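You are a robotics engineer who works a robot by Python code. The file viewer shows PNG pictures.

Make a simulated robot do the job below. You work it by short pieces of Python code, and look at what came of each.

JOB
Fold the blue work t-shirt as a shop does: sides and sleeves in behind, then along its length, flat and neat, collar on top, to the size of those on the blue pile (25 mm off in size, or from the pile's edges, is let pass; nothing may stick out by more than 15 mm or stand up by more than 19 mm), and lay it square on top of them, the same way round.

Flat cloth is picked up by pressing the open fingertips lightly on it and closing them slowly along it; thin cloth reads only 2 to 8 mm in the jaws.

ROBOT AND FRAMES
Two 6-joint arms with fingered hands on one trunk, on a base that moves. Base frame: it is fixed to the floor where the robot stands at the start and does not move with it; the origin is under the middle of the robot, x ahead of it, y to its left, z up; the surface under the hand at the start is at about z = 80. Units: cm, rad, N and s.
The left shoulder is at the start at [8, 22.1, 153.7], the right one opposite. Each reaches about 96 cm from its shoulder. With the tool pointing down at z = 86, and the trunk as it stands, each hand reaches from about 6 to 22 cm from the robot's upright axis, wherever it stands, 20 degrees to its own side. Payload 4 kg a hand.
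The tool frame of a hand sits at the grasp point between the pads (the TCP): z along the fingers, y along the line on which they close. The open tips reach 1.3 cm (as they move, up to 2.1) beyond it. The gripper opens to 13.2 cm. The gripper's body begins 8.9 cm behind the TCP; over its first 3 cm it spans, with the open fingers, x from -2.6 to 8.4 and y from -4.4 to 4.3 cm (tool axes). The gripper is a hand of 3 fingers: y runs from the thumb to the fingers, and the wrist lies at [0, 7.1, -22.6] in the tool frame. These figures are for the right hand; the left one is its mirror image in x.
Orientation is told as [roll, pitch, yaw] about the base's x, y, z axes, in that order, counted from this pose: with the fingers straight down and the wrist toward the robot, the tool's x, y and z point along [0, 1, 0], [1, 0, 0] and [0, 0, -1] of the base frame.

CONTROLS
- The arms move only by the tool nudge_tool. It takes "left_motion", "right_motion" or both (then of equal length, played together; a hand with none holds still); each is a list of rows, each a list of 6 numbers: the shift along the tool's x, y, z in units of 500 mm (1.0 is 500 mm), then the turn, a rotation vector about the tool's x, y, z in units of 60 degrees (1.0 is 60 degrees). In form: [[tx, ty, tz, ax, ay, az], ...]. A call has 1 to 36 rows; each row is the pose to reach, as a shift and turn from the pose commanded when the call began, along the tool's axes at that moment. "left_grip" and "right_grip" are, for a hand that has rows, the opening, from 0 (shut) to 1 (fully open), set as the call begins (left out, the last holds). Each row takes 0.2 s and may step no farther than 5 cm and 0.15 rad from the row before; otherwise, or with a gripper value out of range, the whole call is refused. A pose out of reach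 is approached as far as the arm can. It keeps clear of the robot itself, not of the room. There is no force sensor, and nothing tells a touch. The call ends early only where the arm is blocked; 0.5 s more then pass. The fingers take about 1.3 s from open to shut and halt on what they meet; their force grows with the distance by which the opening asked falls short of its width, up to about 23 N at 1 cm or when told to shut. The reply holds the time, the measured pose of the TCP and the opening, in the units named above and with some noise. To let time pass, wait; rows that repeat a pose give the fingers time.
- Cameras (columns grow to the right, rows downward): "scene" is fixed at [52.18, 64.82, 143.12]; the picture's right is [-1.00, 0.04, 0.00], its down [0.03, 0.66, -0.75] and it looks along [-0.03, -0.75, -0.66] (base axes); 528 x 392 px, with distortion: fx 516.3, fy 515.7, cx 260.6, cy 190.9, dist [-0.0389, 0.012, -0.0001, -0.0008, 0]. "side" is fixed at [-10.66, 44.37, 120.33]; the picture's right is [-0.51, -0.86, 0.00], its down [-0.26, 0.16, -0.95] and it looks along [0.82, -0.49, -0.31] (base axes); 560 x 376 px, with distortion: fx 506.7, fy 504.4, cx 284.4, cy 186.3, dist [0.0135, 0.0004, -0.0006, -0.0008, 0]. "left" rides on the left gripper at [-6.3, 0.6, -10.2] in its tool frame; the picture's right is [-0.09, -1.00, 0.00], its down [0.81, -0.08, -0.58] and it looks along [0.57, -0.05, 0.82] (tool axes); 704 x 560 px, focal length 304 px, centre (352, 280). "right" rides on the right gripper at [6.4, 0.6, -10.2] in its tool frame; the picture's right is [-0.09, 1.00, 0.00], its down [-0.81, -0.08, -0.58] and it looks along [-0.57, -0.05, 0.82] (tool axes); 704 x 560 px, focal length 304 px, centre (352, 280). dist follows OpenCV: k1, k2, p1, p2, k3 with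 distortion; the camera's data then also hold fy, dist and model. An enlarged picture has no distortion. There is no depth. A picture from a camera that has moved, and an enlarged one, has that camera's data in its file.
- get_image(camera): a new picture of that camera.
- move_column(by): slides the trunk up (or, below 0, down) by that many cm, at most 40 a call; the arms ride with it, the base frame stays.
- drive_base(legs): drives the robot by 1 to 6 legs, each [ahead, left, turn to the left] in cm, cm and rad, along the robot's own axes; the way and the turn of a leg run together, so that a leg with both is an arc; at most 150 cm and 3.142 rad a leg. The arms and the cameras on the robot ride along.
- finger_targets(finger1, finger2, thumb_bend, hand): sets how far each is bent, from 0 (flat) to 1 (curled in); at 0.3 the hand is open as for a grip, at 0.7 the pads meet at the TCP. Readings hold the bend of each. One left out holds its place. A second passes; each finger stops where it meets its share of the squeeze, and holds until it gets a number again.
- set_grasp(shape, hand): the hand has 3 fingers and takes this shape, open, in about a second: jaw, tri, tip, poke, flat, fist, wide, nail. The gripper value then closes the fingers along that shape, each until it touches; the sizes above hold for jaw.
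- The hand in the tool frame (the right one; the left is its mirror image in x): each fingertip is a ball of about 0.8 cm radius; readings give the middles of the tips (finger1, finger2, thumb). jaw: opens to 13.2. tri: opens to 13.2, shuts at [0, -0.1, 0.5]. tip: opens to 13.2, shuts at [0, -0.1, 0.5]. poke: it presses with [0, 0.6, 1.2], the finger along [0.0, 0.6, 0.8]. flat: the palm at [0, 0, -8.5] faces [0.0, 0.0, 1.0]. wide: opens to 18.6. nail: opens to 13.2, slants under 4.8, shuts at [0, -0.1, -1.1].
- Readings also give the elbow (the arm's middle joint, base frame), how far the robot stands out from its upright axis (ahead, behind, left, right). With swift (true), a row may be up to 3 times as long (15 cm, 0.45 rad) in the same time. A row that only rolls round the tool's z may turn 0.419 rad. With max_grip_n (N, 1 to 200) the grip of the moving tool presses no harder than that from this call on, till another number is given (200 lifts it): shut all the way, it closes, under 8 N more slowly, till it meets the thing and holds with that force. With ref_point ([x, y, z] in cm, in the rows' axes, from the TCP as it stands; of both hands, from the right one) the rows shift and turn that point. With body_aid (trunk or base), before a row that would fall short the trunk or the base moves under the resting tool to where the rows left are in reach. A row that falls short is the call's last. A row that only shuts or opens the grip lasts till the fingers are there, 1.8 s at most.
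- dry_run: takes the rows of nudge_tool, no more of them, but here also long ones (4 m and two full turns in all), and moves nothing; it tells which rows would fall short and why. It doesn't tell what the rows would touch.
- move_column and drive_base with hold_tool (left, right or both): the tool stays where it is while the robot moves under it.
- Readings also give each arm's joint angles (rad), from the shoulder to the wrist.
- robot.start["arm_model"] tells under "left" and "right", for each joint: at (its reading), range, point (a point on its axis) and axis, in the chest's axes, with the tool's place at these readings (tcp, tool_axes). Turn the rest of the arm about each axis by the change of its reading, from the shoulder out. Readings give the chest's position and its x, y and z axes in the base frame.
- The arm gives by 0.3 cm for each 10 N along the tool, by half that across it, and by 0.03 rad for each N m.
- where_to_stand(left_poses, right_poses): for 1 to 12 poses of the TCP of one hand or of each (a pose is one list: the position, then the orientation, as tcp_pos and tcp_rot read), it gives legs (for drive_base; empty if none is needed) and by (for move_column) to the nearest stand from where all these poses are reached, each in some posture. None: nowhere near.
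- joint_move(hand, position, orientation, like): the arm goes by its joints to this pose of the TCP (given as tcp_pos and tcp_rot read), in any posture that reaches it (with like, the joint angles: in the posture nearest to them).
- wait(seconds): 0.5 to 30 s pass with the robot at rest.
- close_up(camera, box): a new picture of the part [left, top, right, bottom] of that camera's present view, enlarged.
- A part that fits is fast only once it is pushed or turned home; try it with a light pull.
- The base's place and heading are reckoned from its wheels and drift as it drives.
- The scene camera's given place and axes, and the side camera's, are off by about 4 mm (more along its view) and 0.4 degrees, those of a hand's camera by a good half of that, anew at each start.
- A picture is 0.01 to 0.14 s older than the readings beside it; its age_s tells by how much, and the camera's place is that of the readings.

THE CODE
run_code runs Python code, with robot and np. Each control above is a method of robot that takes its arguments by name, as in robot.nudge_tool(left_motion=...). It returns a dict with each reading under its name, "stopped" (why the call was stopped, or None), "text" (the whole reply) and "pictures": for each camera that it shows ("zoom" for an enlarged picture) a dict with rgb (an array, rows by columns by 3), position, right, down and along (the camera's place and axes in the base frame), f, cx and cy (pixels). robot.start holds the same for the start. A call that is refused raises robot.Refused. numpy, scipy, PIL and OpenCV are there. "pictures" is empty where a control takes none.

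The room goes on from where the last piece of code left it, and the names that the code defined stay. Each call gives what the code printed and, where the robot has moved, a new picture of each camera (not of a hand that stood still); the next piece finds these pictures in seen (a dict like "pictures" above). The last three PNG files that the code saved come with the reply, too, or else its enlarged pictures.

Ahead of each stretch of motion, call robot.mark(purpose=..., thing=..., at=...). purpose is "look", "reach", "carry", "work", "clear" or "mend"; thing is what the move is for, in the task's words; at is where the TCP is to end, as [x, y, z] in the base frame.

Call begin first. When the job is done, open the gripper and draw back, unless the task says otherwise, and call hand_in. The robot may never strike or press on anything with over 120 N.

Request:
begin()

```text
The code runs in /workdir/runs/start0.
t: 0.0
left_tcp_pos: [72.79, 22.06, 100.57]
left_tcp_rot: [0.0, -0.499, -0.004]
left_grip_width: 13.2
left_shape: jaw
left_bend: [0.3, 0.3, 0.3]
left_fingertips: [[-1.18, 7.36, 0.54], [1.13, 7.39, 0.5], [-0.02, -7.48, 0.52]]
left_joint angles: [-0.002, 0.637, 0.0, 0.991, 0.0, -1.824, -0.002]
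left_elbow: [33.4, 22.1, 125.9]
right_tcp_pos: [64.05, -6.52, 99.79]
right_tcp_rot: [0.0, 0.0, 0.0]
right_grip_width: 13.2
right_shape: jaw
right_bend: [0.3, 0.3, 0.3]
right_fingertips: [[1.26, 7.43, 0.48], [-1.23, 7.42, 0.52], [-0.04, -7.54, 0.38]]
right_joint angles: [-0.243, 0.915, 0.0, 0.435, 0.173, -2.023, 0.264]
right_elbow: [39.1, -14.4, 133.9]
trunk travel left (down, up): [-79.0, 5.0]
robot x, y, heading: [-0.12, 0.16, 0.001]
stands out: [81.0, 29.0, 29.0, 31.0]
chest position: [0.59, 0.07, 153.71]
chest axes: [[1.0, 0.0, -0.0038], [0.0, 1.0, -0.0005], [0.0038, 0.0005, 1.0]]
at 0 s; pictures: scene, right, left, side
```

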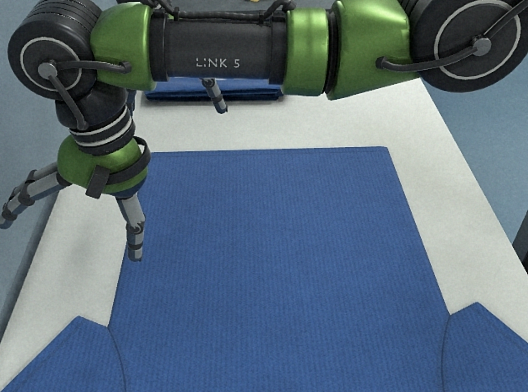

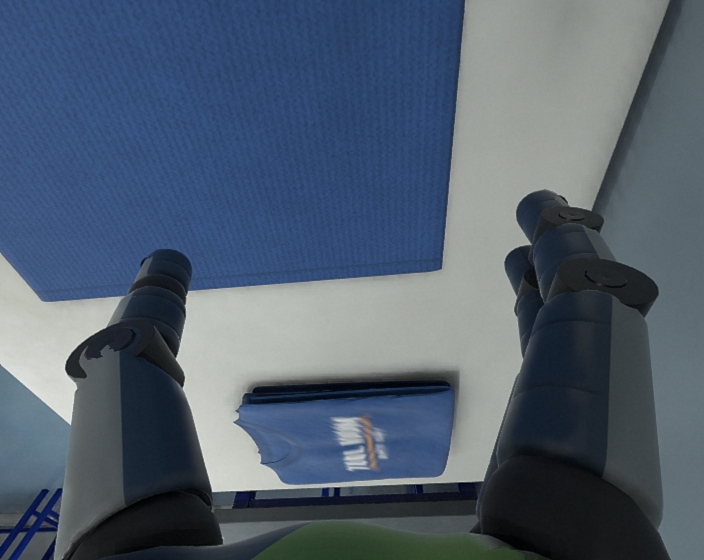

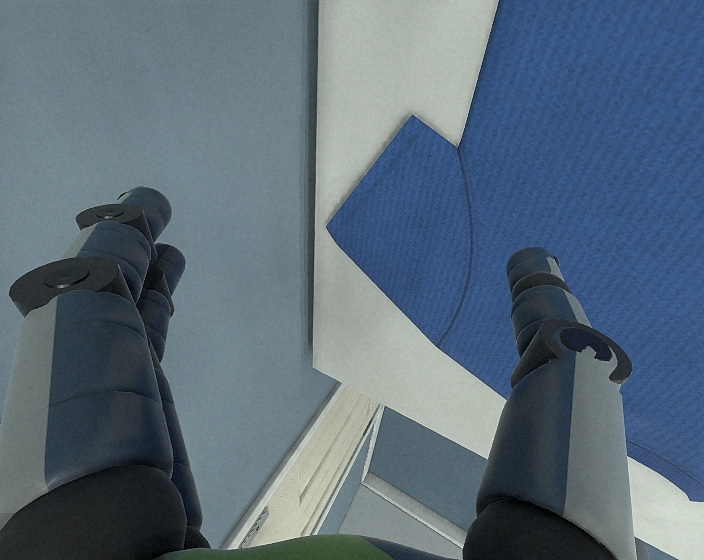

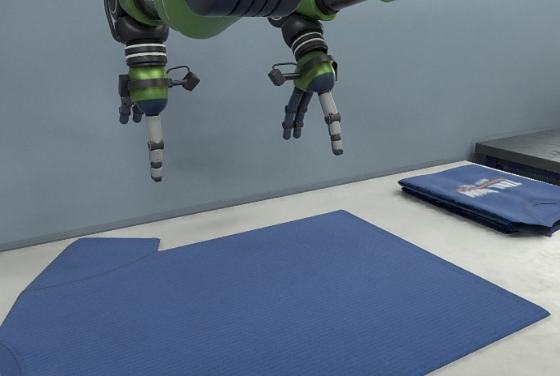

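```python
import numpy as np, cv2
from PIL import Image
s=robot.start
print(s.keys())
for k,v in s['pictures'].items():
    print(k,{a:(b if a!='rgb' else b.shape) for a,b in v.items()})
print(s['arm_model'])
print(s['text'])
for k in ['scene','side','right']:
    im=Image.fromarray(s['pictures'][k]['rgb']); im=im.resize((im.width*2,im.height*2),Image.LANCZOS); im.save(f'{k}0.png')
```

```text
dict_keys(['stopped', 'text', 't', 'left_tcp_pos', 'left_tcp_rot', 'left_grip_width', 'left_shape', 'left_bend', 'left_fingertips', 'left_joint angles', 'left_elbow', 'right_tcp_pos', 'right_tcp_rot', 'right_grip_width', 'right_shape', 'right_bend', 'right_fingertips', 'right_joint angles', 'right_elbow', 'trunk travel left (down, up)', 'robot x, y, heading', 'stands out', 'chest position', 'chest axes', 'pictures', 'arm_model'])
scene {'position': array([ 52.18,  64.82, 143.12]), 'right': array([-0.9992,  0.0388,  0.    ]), 'down': array([ 0.0254,  0.6554, -0.7549]), 'along': array([-0.0293, -0.7543, -0.6559]), 'f': 516.3, 'cx': 260.6, 'cy': 190.9, 'fy': 515.7, 'dist': array([-0.0389,  0.012 , -0.0001, -0.0008,  0.    ]), 'model': 'radial', 'age_s': 0.046, 'rgb': (392, 528, 3)}
right {'position': array([ 64.63,  -0.12, 109.88]), 'right': array([ 0.9956, -0.0932, -0.0014]), 'down': array([-0.0753, -0.8139,  0.576 ]), 'along': array([-0.0549, -0.5734, -0.8174]), 'f': 303.7, 'cx': 352.0, 'cy': 280.0, 'age_s': 0.057, 'rgb': (560, 704, 3)}
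left {'position': array([ 68.44,  15.71, 109.75]), 'right': array([-0.8752, -0.0905, -0.4753]), 'down': array([-0.3387,  0.816 ,  0.4684]), 'along': array([ 0.3455,  0.5709, -0.7448]), 'f': 303.7, 'cx': 352.0, 'cy': 280.0, 'age_s': 0.038, 'rgb': (560, 704, 3)}
side {'position': array([-10.66,  44.37, 120.33]), 'right': array([-0.5129, -0.8585,  0.    ]), 'down': array([-0.2642,  0.1579, -0.9515]), 'along': array([ 0.8168, -0.488 , -0.3078]), 'f': 506.7, 'cx': 284.4, 'cy': 186.3, 'fy': 504.4, 'dist': array([ 0.0135,  0.0004, -0.0006, -0.0008,  0.    ]), 'model': 'radial', 'age_s': 0.023, 'rgb': (376, 560, 3)}
{'left': {'at': [-0.00087, 0.63774, 0.0, 0.991, -0.00052, -1.82457, -0.00227], 'range': [[-1.8675, 1.8675], [-1.15192, 2.16421], [0.0, 0.0], [0.03491, 2.56563], [-2.86234, 2.86234], [-2.00713, 2.00713], [-3.00197, 3.00197]], 'point': [[7.38, 22.01, 10.41], [7.41, 22.01, 0.05], [14.15, 22.01, -8.96], [32.9, 22.0, -27.72], [44.05, 21.99, -30.83], [67.27, 21.97, -29.4], [65.93, 21.98, -36.27]], 'axis': [[-0.0038, -0.0005, 1.0], [-0.0009, -1.0, -0.0005], [0.0, 0.0, 0.0], [-0.0009, -1.0, -0.0005], [-0.9981, 0.001, -0.0618], [-0.0009, -1.0, -0.001], [0.1908, -0.0012, 0.9816]], 'slides': [False, False, False, False, False, False, False], 'tcp': [72.02, 21.97, -52.56], 'tool_axes': [[0.0031, 1.0, 0.0006], [0.8746, -0.003, 0.4848], [0.4848, -0.001, -0.8746]]}, 'right': {'at': [-0.2426, 0.91473, 0.0, 0.43371, 0.17244, -2.02284, 0.26424], 'range': [[-1.8675, 1.8675], [-1.15192, 2.16421], [0.0, 0.0], [0.03491, 2.56563], [-2.86234, 2.86234], [-2.00713, 2.00713], [-3.00197, 3.00197]], 'point': [[7.38, -22.16, 10.39], [7.41, -22.15, 0.03], [16.09, -20.01, -6.8], [38.58, -14.45, -19.71], [48.16, -12.08, -25.79], [70.2, -6.63, -30.83], [65.73, -6.63, -36.22]], 'axis': [[0.0038, 0.0005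, -1.0], [0.2402, -0.9707, 0.0005], [0.0, 0.0, 0.0], [0.2402, -0.9707, 0.0005], [0.9477, 0.2344, -0.2167], [0.2006, -0.9653, -0.167], [-0.6373, 0.0009, -0.7706]], 'slides': [False, False, False, False, False, False, False], 'tcp': [63.29, -6.62, -53.44], 'tool_axes': [[0.0007, 1.0, 0.0005], [1.0, -0.0007, 0.0071], [0.0071, 0.0005, -1.0]]}}
t: 0.0
left_tcp_pos: [72.79, 22.06, 100.57]
left_tcp_rot: [0.0, -0.499, -0.004]
left_grip_width: 13.2
left_shape: jaw
left_bend: [0.3, 0.3, 0.3]
left_fingertips: [[-1.18, 7.36, 0.54], [1.13, 7.39, 0.5], [-0.02, -7.48, 0.52]]
left_joint angles: [-0.002, 0.637, 0.0, 0.991, 0.0, -1.824, -0.002]
left_elbow: [33.4, 22.1, 125.9]
right_tcp_pos: [64.05, -6.52, 99.79]
right_tcp_rot: [0.0, 0.0, 0.0]
right_grip_width: 13.2
right_shape: jaw
right_bend: [0.3, 0.3, 0.3]
right_fingertips: [[1.26, 7.43, 0.48], [-1.23, 7.42, 0.52], [-0.04, -7.54, 0.38]]
right_joint angles: [-0.243, 0.915, 0.0, 0.435, 0.173, -2.023, 0.264]
right_elbow: [39.1, -14.4, 133.9]
trunk travel left (down, up): [-79.0, 5.0]
robot x, y, heading: [-0.12, 0.16, 0.001]
stands out: [81.0, 29.0, 29.0, 31.0]
chest position: [0.59, 0.07, 153.71]
chest axes: [[1.0, 0.0, -0.0038], [0.0, 1.0, -0.0005], [0.0038, 0.0005, 1.0]]
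at 0 s; pictures: scene0.png, side0.png, right0.png
```

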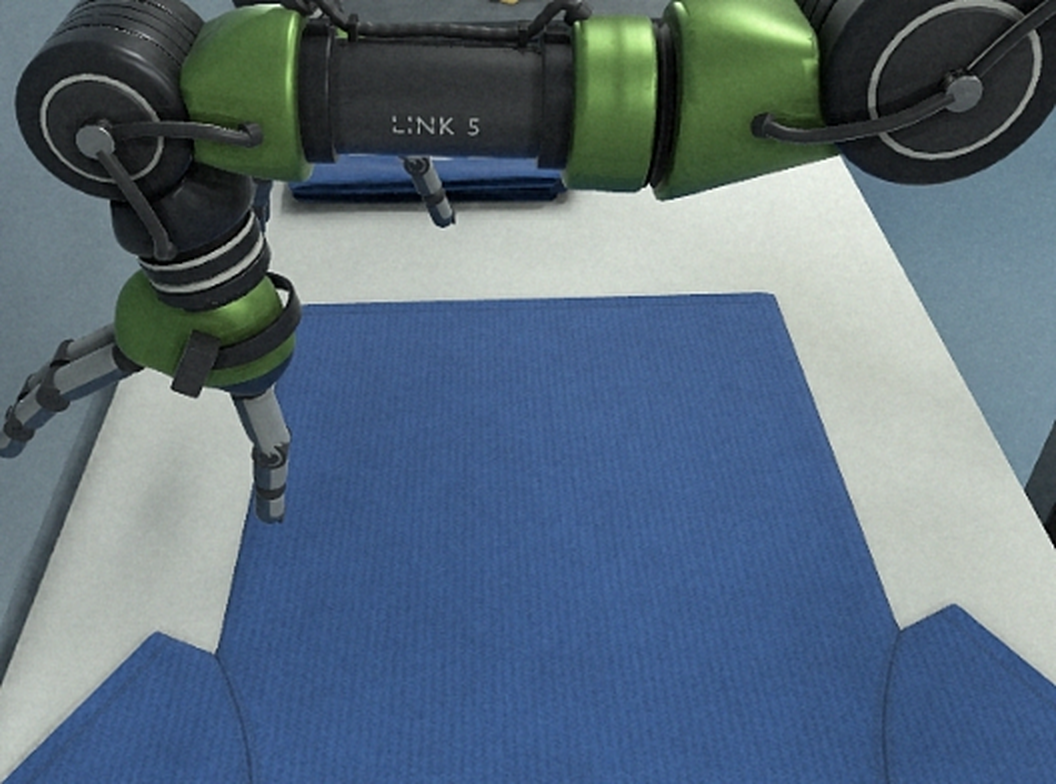

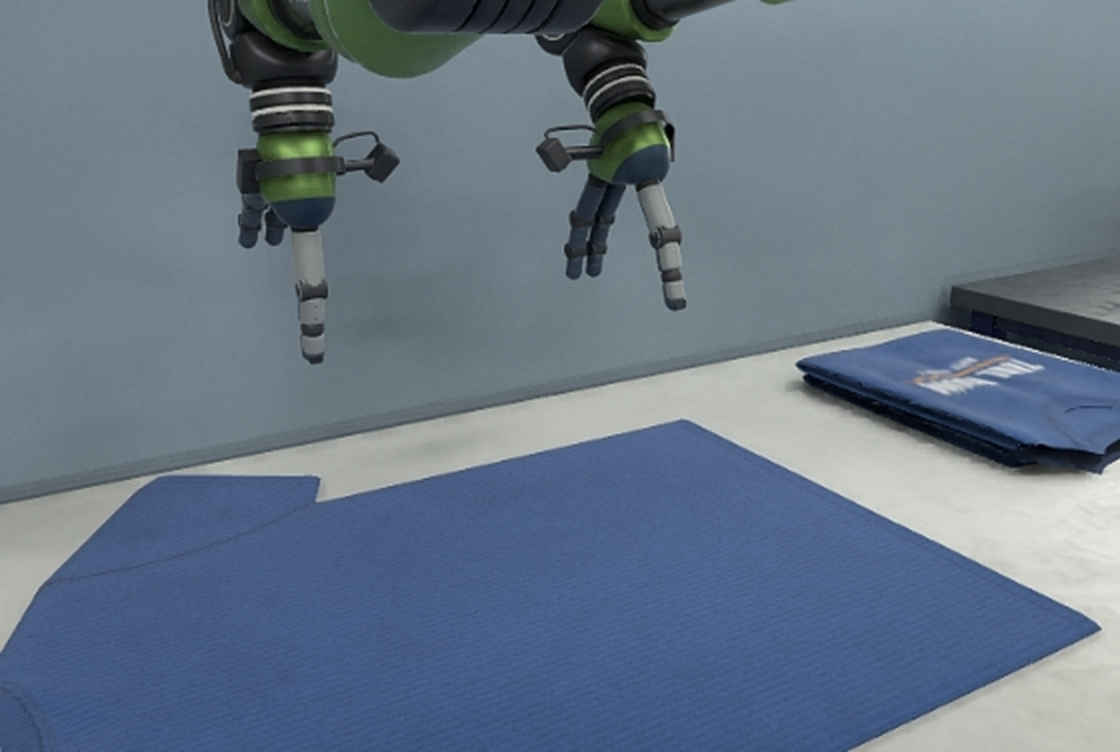

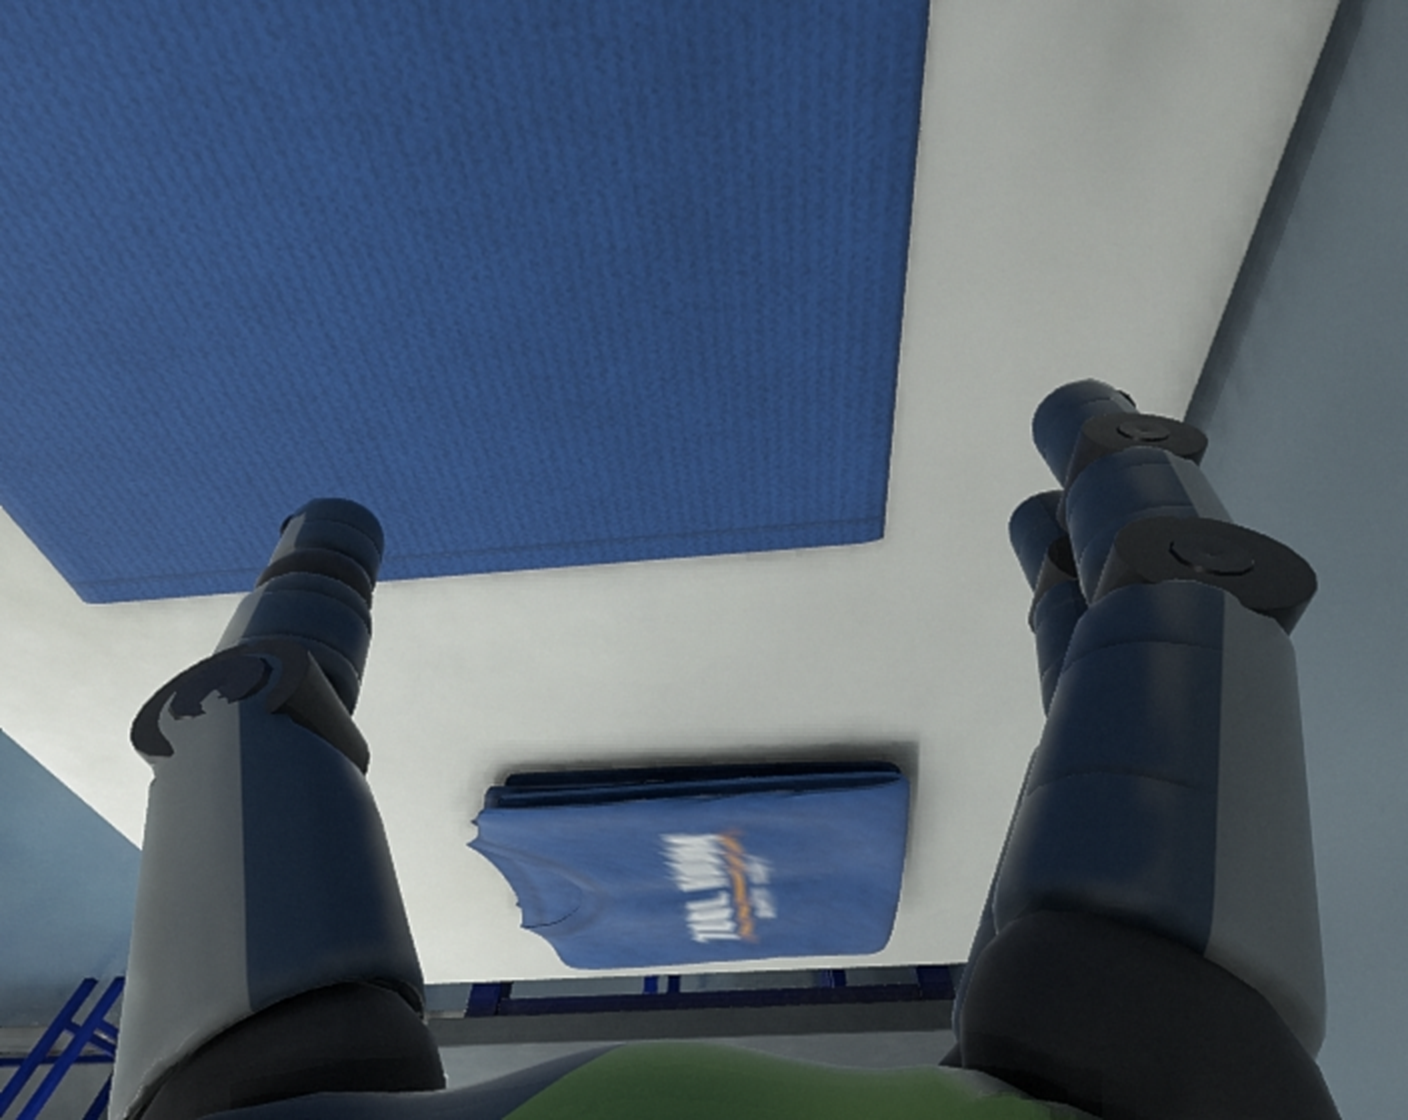

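```python
def proj(c,P):
    P=np.asarray(P,float); d=P-c['position']
    X=d@c['right'];Y=d@c['down'];Z=d@c['along']
    Z=np.where(Z<1e-3,np.nan,Z)
    x=X/Z;y=Y/Z
    if 'dist' in c and c['dist'] is not None:
        k1,k2,p1,p2,k3=c['dist'];r2=x*x+y*y
        rad=1+k1*r2+k2*r2**2+k3*r2**3
        x,y=x*rad+2*p1*x*y+p2*(r2+2*x*x),y*rad+p1*(r2+2*y*y)+2*p2*x*y
    return np.stack([c['f']*x+c['cx'],c.get('fy',c['f'])*y+c['cy']],-1)
def ray(c,u,v):
    x=(u-c['cx'])/c['f'];y=(v-c['cy'])/c.get('fy',c['f'])
    if 'dist' in c and c['dist'] is not None:
        K=np.eye(3);p=cv2.undistortPoints(np.array([[[x,y]]],float),K,np.array(c['dist'],float))[0,0];x,y=p
    d=c['along']+x*c['right']+y*c['down'];return d/np.linalg.norm(d)
def hit(c,u,v,z=80):
    d=ray(c,u,v);return c['position']+d*(z-c['position'][2])/d[2]
def tri(obs):
    A=np.zeros((3,3));b=np.zeros(3)
    for c,u,v in obs:
        d=ray(c,u,v);M=np.eye(3)-np.outer(d,d);A+=M;b+=M@c['position']
    p=np.linalg.solve(A,b)
    return p,[float(np.linalg.norm((np.eye(3)-np.outer(ray(c,u,v),ray(c,u,v)))@(p-c['position']))) for c,u,v in obs]
def ortho(c,z=80,xr=(0,100),yr=(-80,70),sc=8,grid=10):
    # picture: up = +x, left = +y
    ys=np.arange(yr[1],yr[0],-1/sc);xs=np.arange(xr[1],xr[0],-1/sc)
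    Y,X=np.meshgrid(ys,xs);P=np.stack([X,Y,np.full_like(X,z)],-1)
    uv=np.nan_to_num(proj(c,P),nan=-1e4).astype(np.float32)
    im=cv2.remap(np.ascontiguousarray(c['rgb']),uv[...,0],uv[...,1],cv2.INTER_CUBIC,borderValue=(0,0,0))
    if grid:
        o=im.copy()
        for x in np.arange(np.ceil(xr[0]/grid)*grid,xr[1]+.01,grid):
            r=int(round((xr[1]-x)*sc));cv2.line(o,(0,r),(im.shape[1],r),(255,255,0),1)
        for y in np.arange(np.ceil(yr[0]/grid)*grid,yr[1]+.01,grid):
            q=int(round((yr[1]-y)*sc));cv2.line(o,(q,0),(q,im.shape[0]),(255,255,0),1)
        im=cv2.addWeighted(im,.7,o,.3,0)
        for x in np.arange(np.ceil(xr[0]/grid)*grid,xr[1]+.01,grid):
            r=int(round((xr[1]-x)*sc));cv2.putText(im,f'{x:g}',(2,r-2),0,.45,(255,60,60),1)
        for y in np.arange(np.ceil(yr[0]/grid)*grid,yr[1]+.01,grid):
            q=int(round((yr[1]-y)*sc));cv2.putText(im,f'{y:g}',(q+2,12),0,.45,(255,60,60),1)
    return im
def save(im,n): Image.fromarray(im).save(n)
P0=s['pictures']
save(np.vstack([ortho(P0['scene']),ortho(P0['side'])]),'o1.png')
save(np.vstack([ortho(P0['left']),ortho(P0['right'])]),'o2.png')
print(tri([(P0['scene'],387,147),(P0['side'],550,314),(P0['right'],43,301)]))
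print(tri([(P0['side'],342,210),(P0['right'],441.5,269.5)]))
print(tri([(P0['scene'],108.5,327),(P0['side'],158.5,251),(P0['left'],459,148)]))
print(tri([(P0['scene'],79,316),(P0['side'],159.5,238.5),(P0['left'],413,115)]))
print(tri([(P0['side'],79,238),(P0['left'],327,228)]))
```

```text
(array([ 23.60480814, -20.10081862,  80.66197733]), [0.7485114302910616, 0.47046971666409393, 0.4970528346760569])
(array([ 72.94972495, -20.21629507,  80.78192803]), [0.18559576684128493, 0.18559576684129714])
(array([72.90069922, 20.89261348, 80.4025061 ]), [0.7614618918935886, 0.43093020923794984, 0.5120389717218464])
(array([77.43497521, 19.08129062, 80.778149  ]), [0.7785077398460614, 0.47220025790970116, 0.5970752366475087])
(array([86.08295775, 32.07519092, 80.85217772]), [0.22282961278130145, 0.22282961278131275])
at 0 s; pictures: o1.png, o2.png
```

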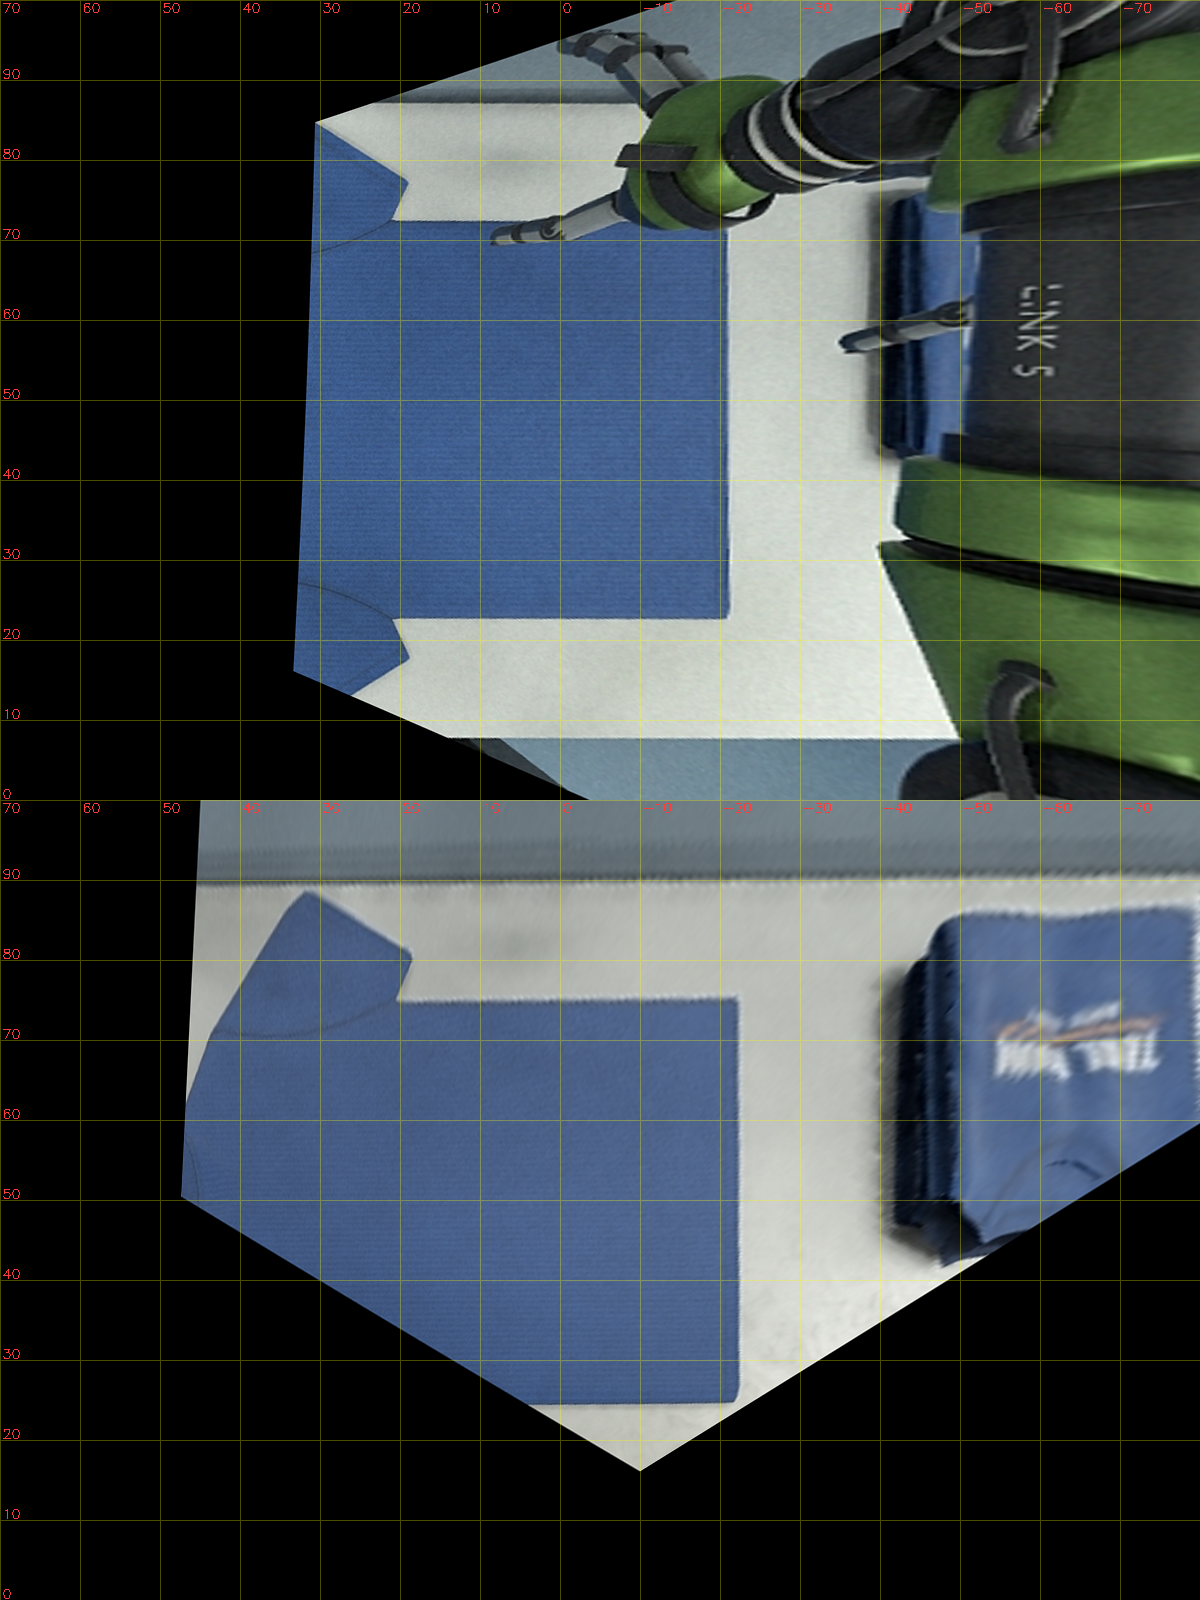

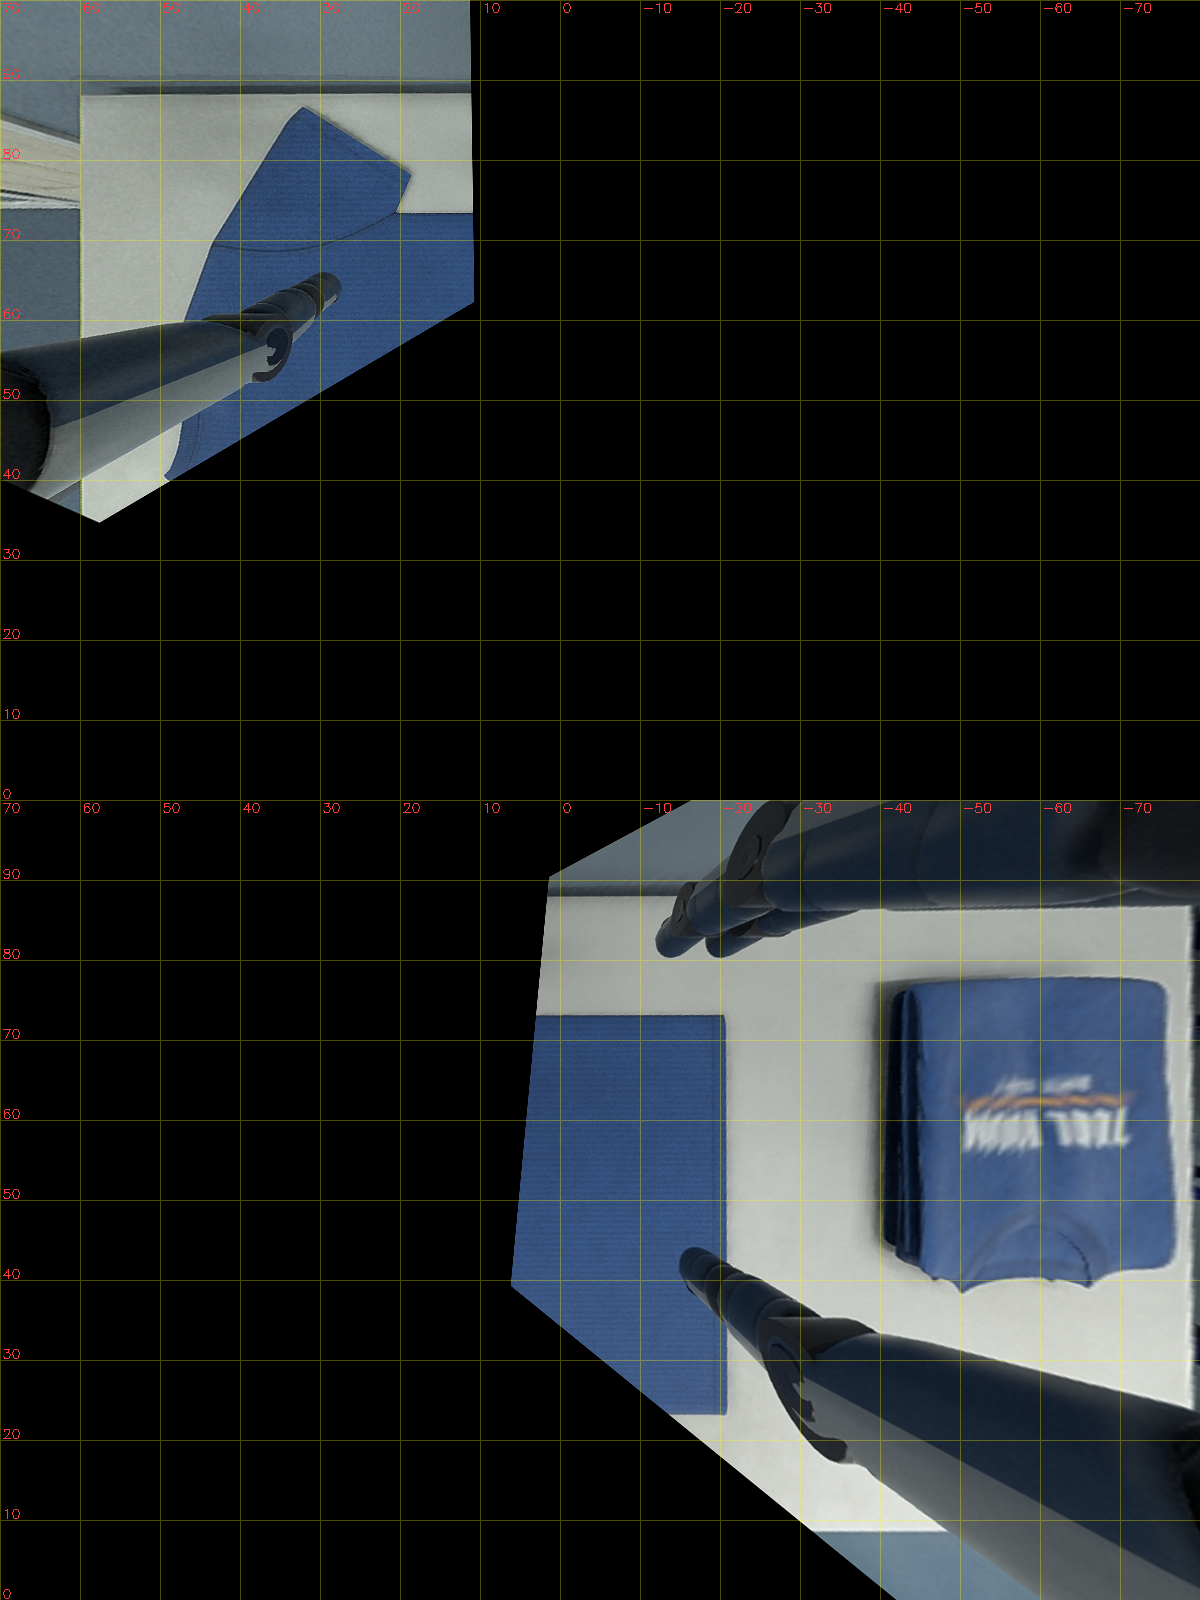

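```python
z1=robot.close_up(camera='right',box=[220,350,480,510])['pictures']['zoom']
z2=robot.close_up(camera='side',box=[385,145,560,255])['pictures']['zoom']
z3=robot.close_up(camera='scene',box=[120,50,320,130])['pictures']['zoom']
for z in (z1,z2,z3): print({a:(b if a!='rgb' else b.shape) for a,b in z.items()})
```

```text
{'position': array([ 64.63,  -0.12, 109.88]), 'right': array([ 0.9956, -0.0932, -0.0014]), 'down': array([-0.0753, -0.8139,  0.576 ]), 'along': array([-0.0549, -0.5734, -0.8174]), 'f': 822.4, 'cx': 357.4, 'cy': -126.2, 'age_s': 0.057, 'rgb': (560, 704, 3)}
{'position': array([-10.66,  44.37, 120.33]), 'right': array([-0.5129, -0.8585,  0.    ]), 'down': array([-0.2642,  0.1579, -0.9515]), 'along': array([ 0.8168, -0.488 , -0.3078]), 'f': 1628.5, 'cx': -323.5, 'cy': 143.3, 'age_s': 0.023, 'rgb': (375, 560, 3)}
{'position': array([ 52.18,  64.82, 143.12]), 'right': array([-0.9992,  0.0388,  0.    ]), 'down': array([ 0.0254,  0.6554, -0.7549]), 'along': array([-0.0293, -0.7543, -0.6559]), 'f': 1357.2, 'cx': 371.1, 'cy': 462.7, 'age_s': 0.046, 'rgb': (393, 528, 3)}
at 0 s; pictures: 002_zoom.png, 003_zoom.png, 004_zoom.png
```

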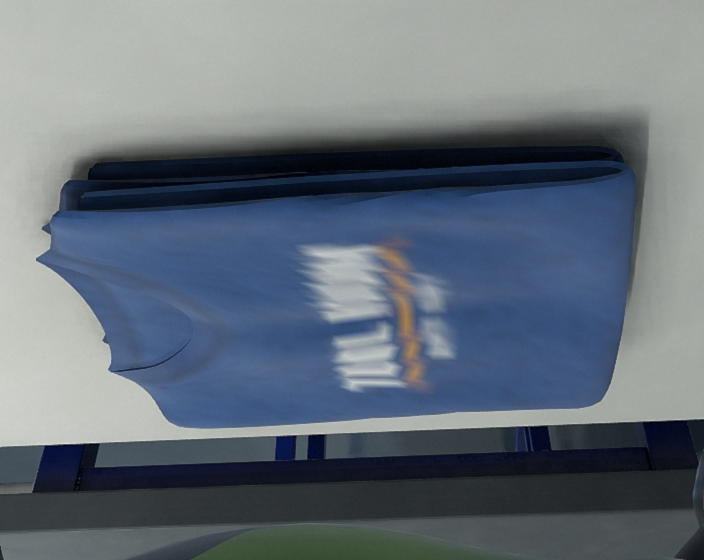

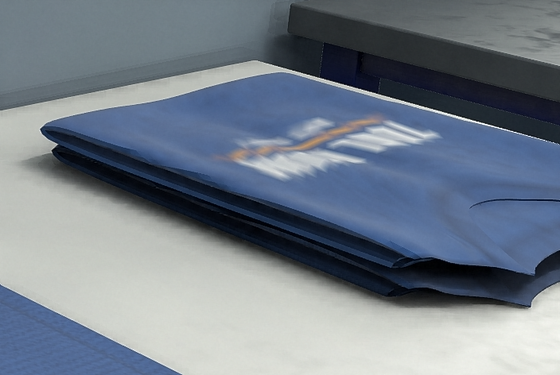

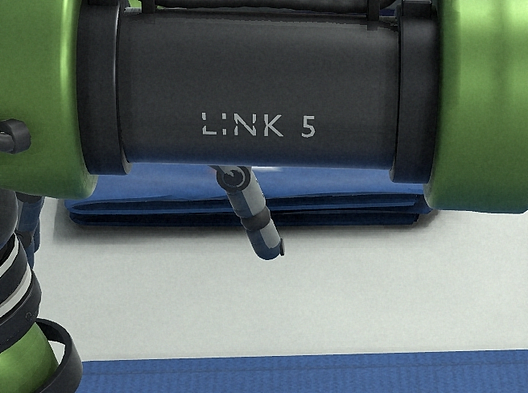

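```python
print('collar tip top',tri([(z1,37,260),(z2,534,275)]))
print('collar tip low',tri([(z1,42,229),(z2,530,306)]))
print('shoulder',tri([(z1,60,211),(z2,436,259)]))
print('fold corner',tri([(z1,632,170),(z2,42,130),(z3,70,210)]))
print('logo',tri([(z1,343,390),(z2,441,138)]))
print('far corner',tri([(z1,600,404),(z2,282,72)]))
print('neck',tri([(z1,191,330),(z2,470,207)]))
save(np.hstack([ortho(z1,z=83.5,xr=(30,85),yr=(-80,-30),sc=14,grid=5),ortho(z2,z=84.2,xr=(30,85),yr=(-80,-30),sc=14,grid=5)]),'o1.png')
from scipy.spatial.transform import Rotation as Rot
from scipy.optimize import least_squares
AM=s['arm_model']
R0=np.array([[0,1,0],[1,0,0],[0,0,-1.]]).T
def rpy2R(r): return Rot.from_euler('xyz',r).as_matrix()@R0
def R2rpy(R): return Rot.from_matrix(R@R0.T).as_euler('xyz')
def fk(h,q,pts=False):
    m=AM[h];R=np.eye(3);t=np.zeros(3);PP=[]
    for i in range(7):
        a=np.array(m['axis'][i]);p=np.array(m['point'][i]);PP.append(R@p+t)
        if np.linalg.norm(a)<.5: continue
        Ri=Rot.from_rotvec(a/np.linalg.norm(a)*(q[i]-m['at'][i])).as_matrix()
        t=R@(p-Ri@p)+t;R=R@Ri
    P=R@np.array(m['tcp'])+t;RR=R@np.array(m['tool_axes']).T
    return (P,RR,np.array(PP)) if pts else (P,RR)
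IDX=[0,1,3,4,5,6]
def ik(h,P,R,chest,q0,marg=0.0):
    rg=np.array(AM[h]['range'])[IDX];lo=rg[:,0]+marg;hi=rg[:,1]-marg
    def f(x):
        q=np.zeros(7);q[IDX]=x;p,r=fk(h,q)
        return np.r_[p+chest-P,30*Rot.from_matrix(r@R.T).as_rotvec()]
    r=least_squares(f,np.clip(np.array(q0)[IDX],lo+1e-4,hi-1e-4),bounds=(lo,hi),max_nfev=60)
    q=np.zeros(7);q[IDX]=r.x
    return q,np.linalg.norm(r.fun)
print(fk('left',s['left_joint angles']),rpy2R(s['left_tcp_rot']))
```

```text
collar tip top (array([ 40.68561597, -46.17618874,  82.63852783]), [0.11405886119786154, 0.11405886119784886])
collar tip low (array([ 40.46572634, -45.9292408 ,  80.7530181 ]), [0.1196079837944068, 0.11960798379441868])
shoulder (array([ 43.86728052, -40.86064061,  83.34989195]), [0.47348393754469736, 0.47348393754470214])
fold corner (array([ 74.54565404, -37.99095729,  83.83022056]), [0.7135244371705377, 0.25419560946570813, 0.7896124695571608])
logo (array([ 57.84885608, -61.48018601,  84.09976452]), [0.05094936457252988, 0.05094936457255188])
far corner (array([ 75.68379281, -65.74898313,  84.09302601]), [0.22837230967880515, 0.22837230967881061])
neck (array([ 49.10392049, -52.49945183,  83.57802239]), [0.35561184582117267, 0.3556118458211697])
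(array([ 71.99411608,  21.88757891, -52.60513313]), array([[ 3.99701355e-03,  8.74679991e-01,  4.84649082e-01],
       [ 9.99996988e-01, -3.56010924e-03, -1.83968410e-03],
       [ 1.36449994e-04,  4.84651874e-01, -8.74682275e-01]])) [[ 3.99998933e-03  8.78054524e-01  4.78543888e-01]
 [ 9.99992000e-01 -3.51223683e-03 -1.91418576e-03]
 [-1.08420217e-19  4.78547716e-01 -8.78061549e-01]]
at 0 s; pictures: o1.png
```

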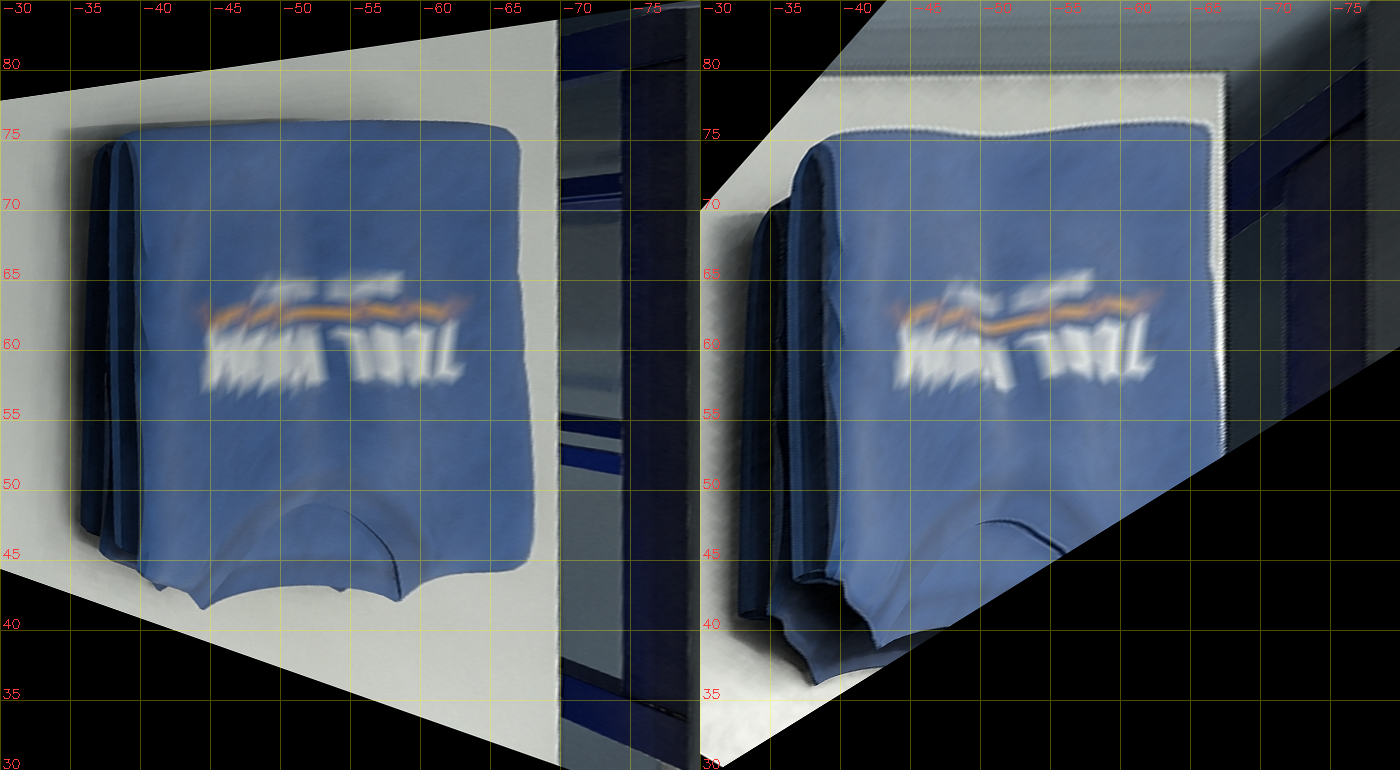

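```python
a=robot.close_up(camera='left',box=[310,95,490,255])
b=robot.close_up(camera='side',box=[450,260,560,350])
c=robot.close_up(camera='left',box=[590,420,704,520])
```

```text
at 0 s; pictures: 005_zoom.png, 006_zoom.png, 007_zoom.png
```

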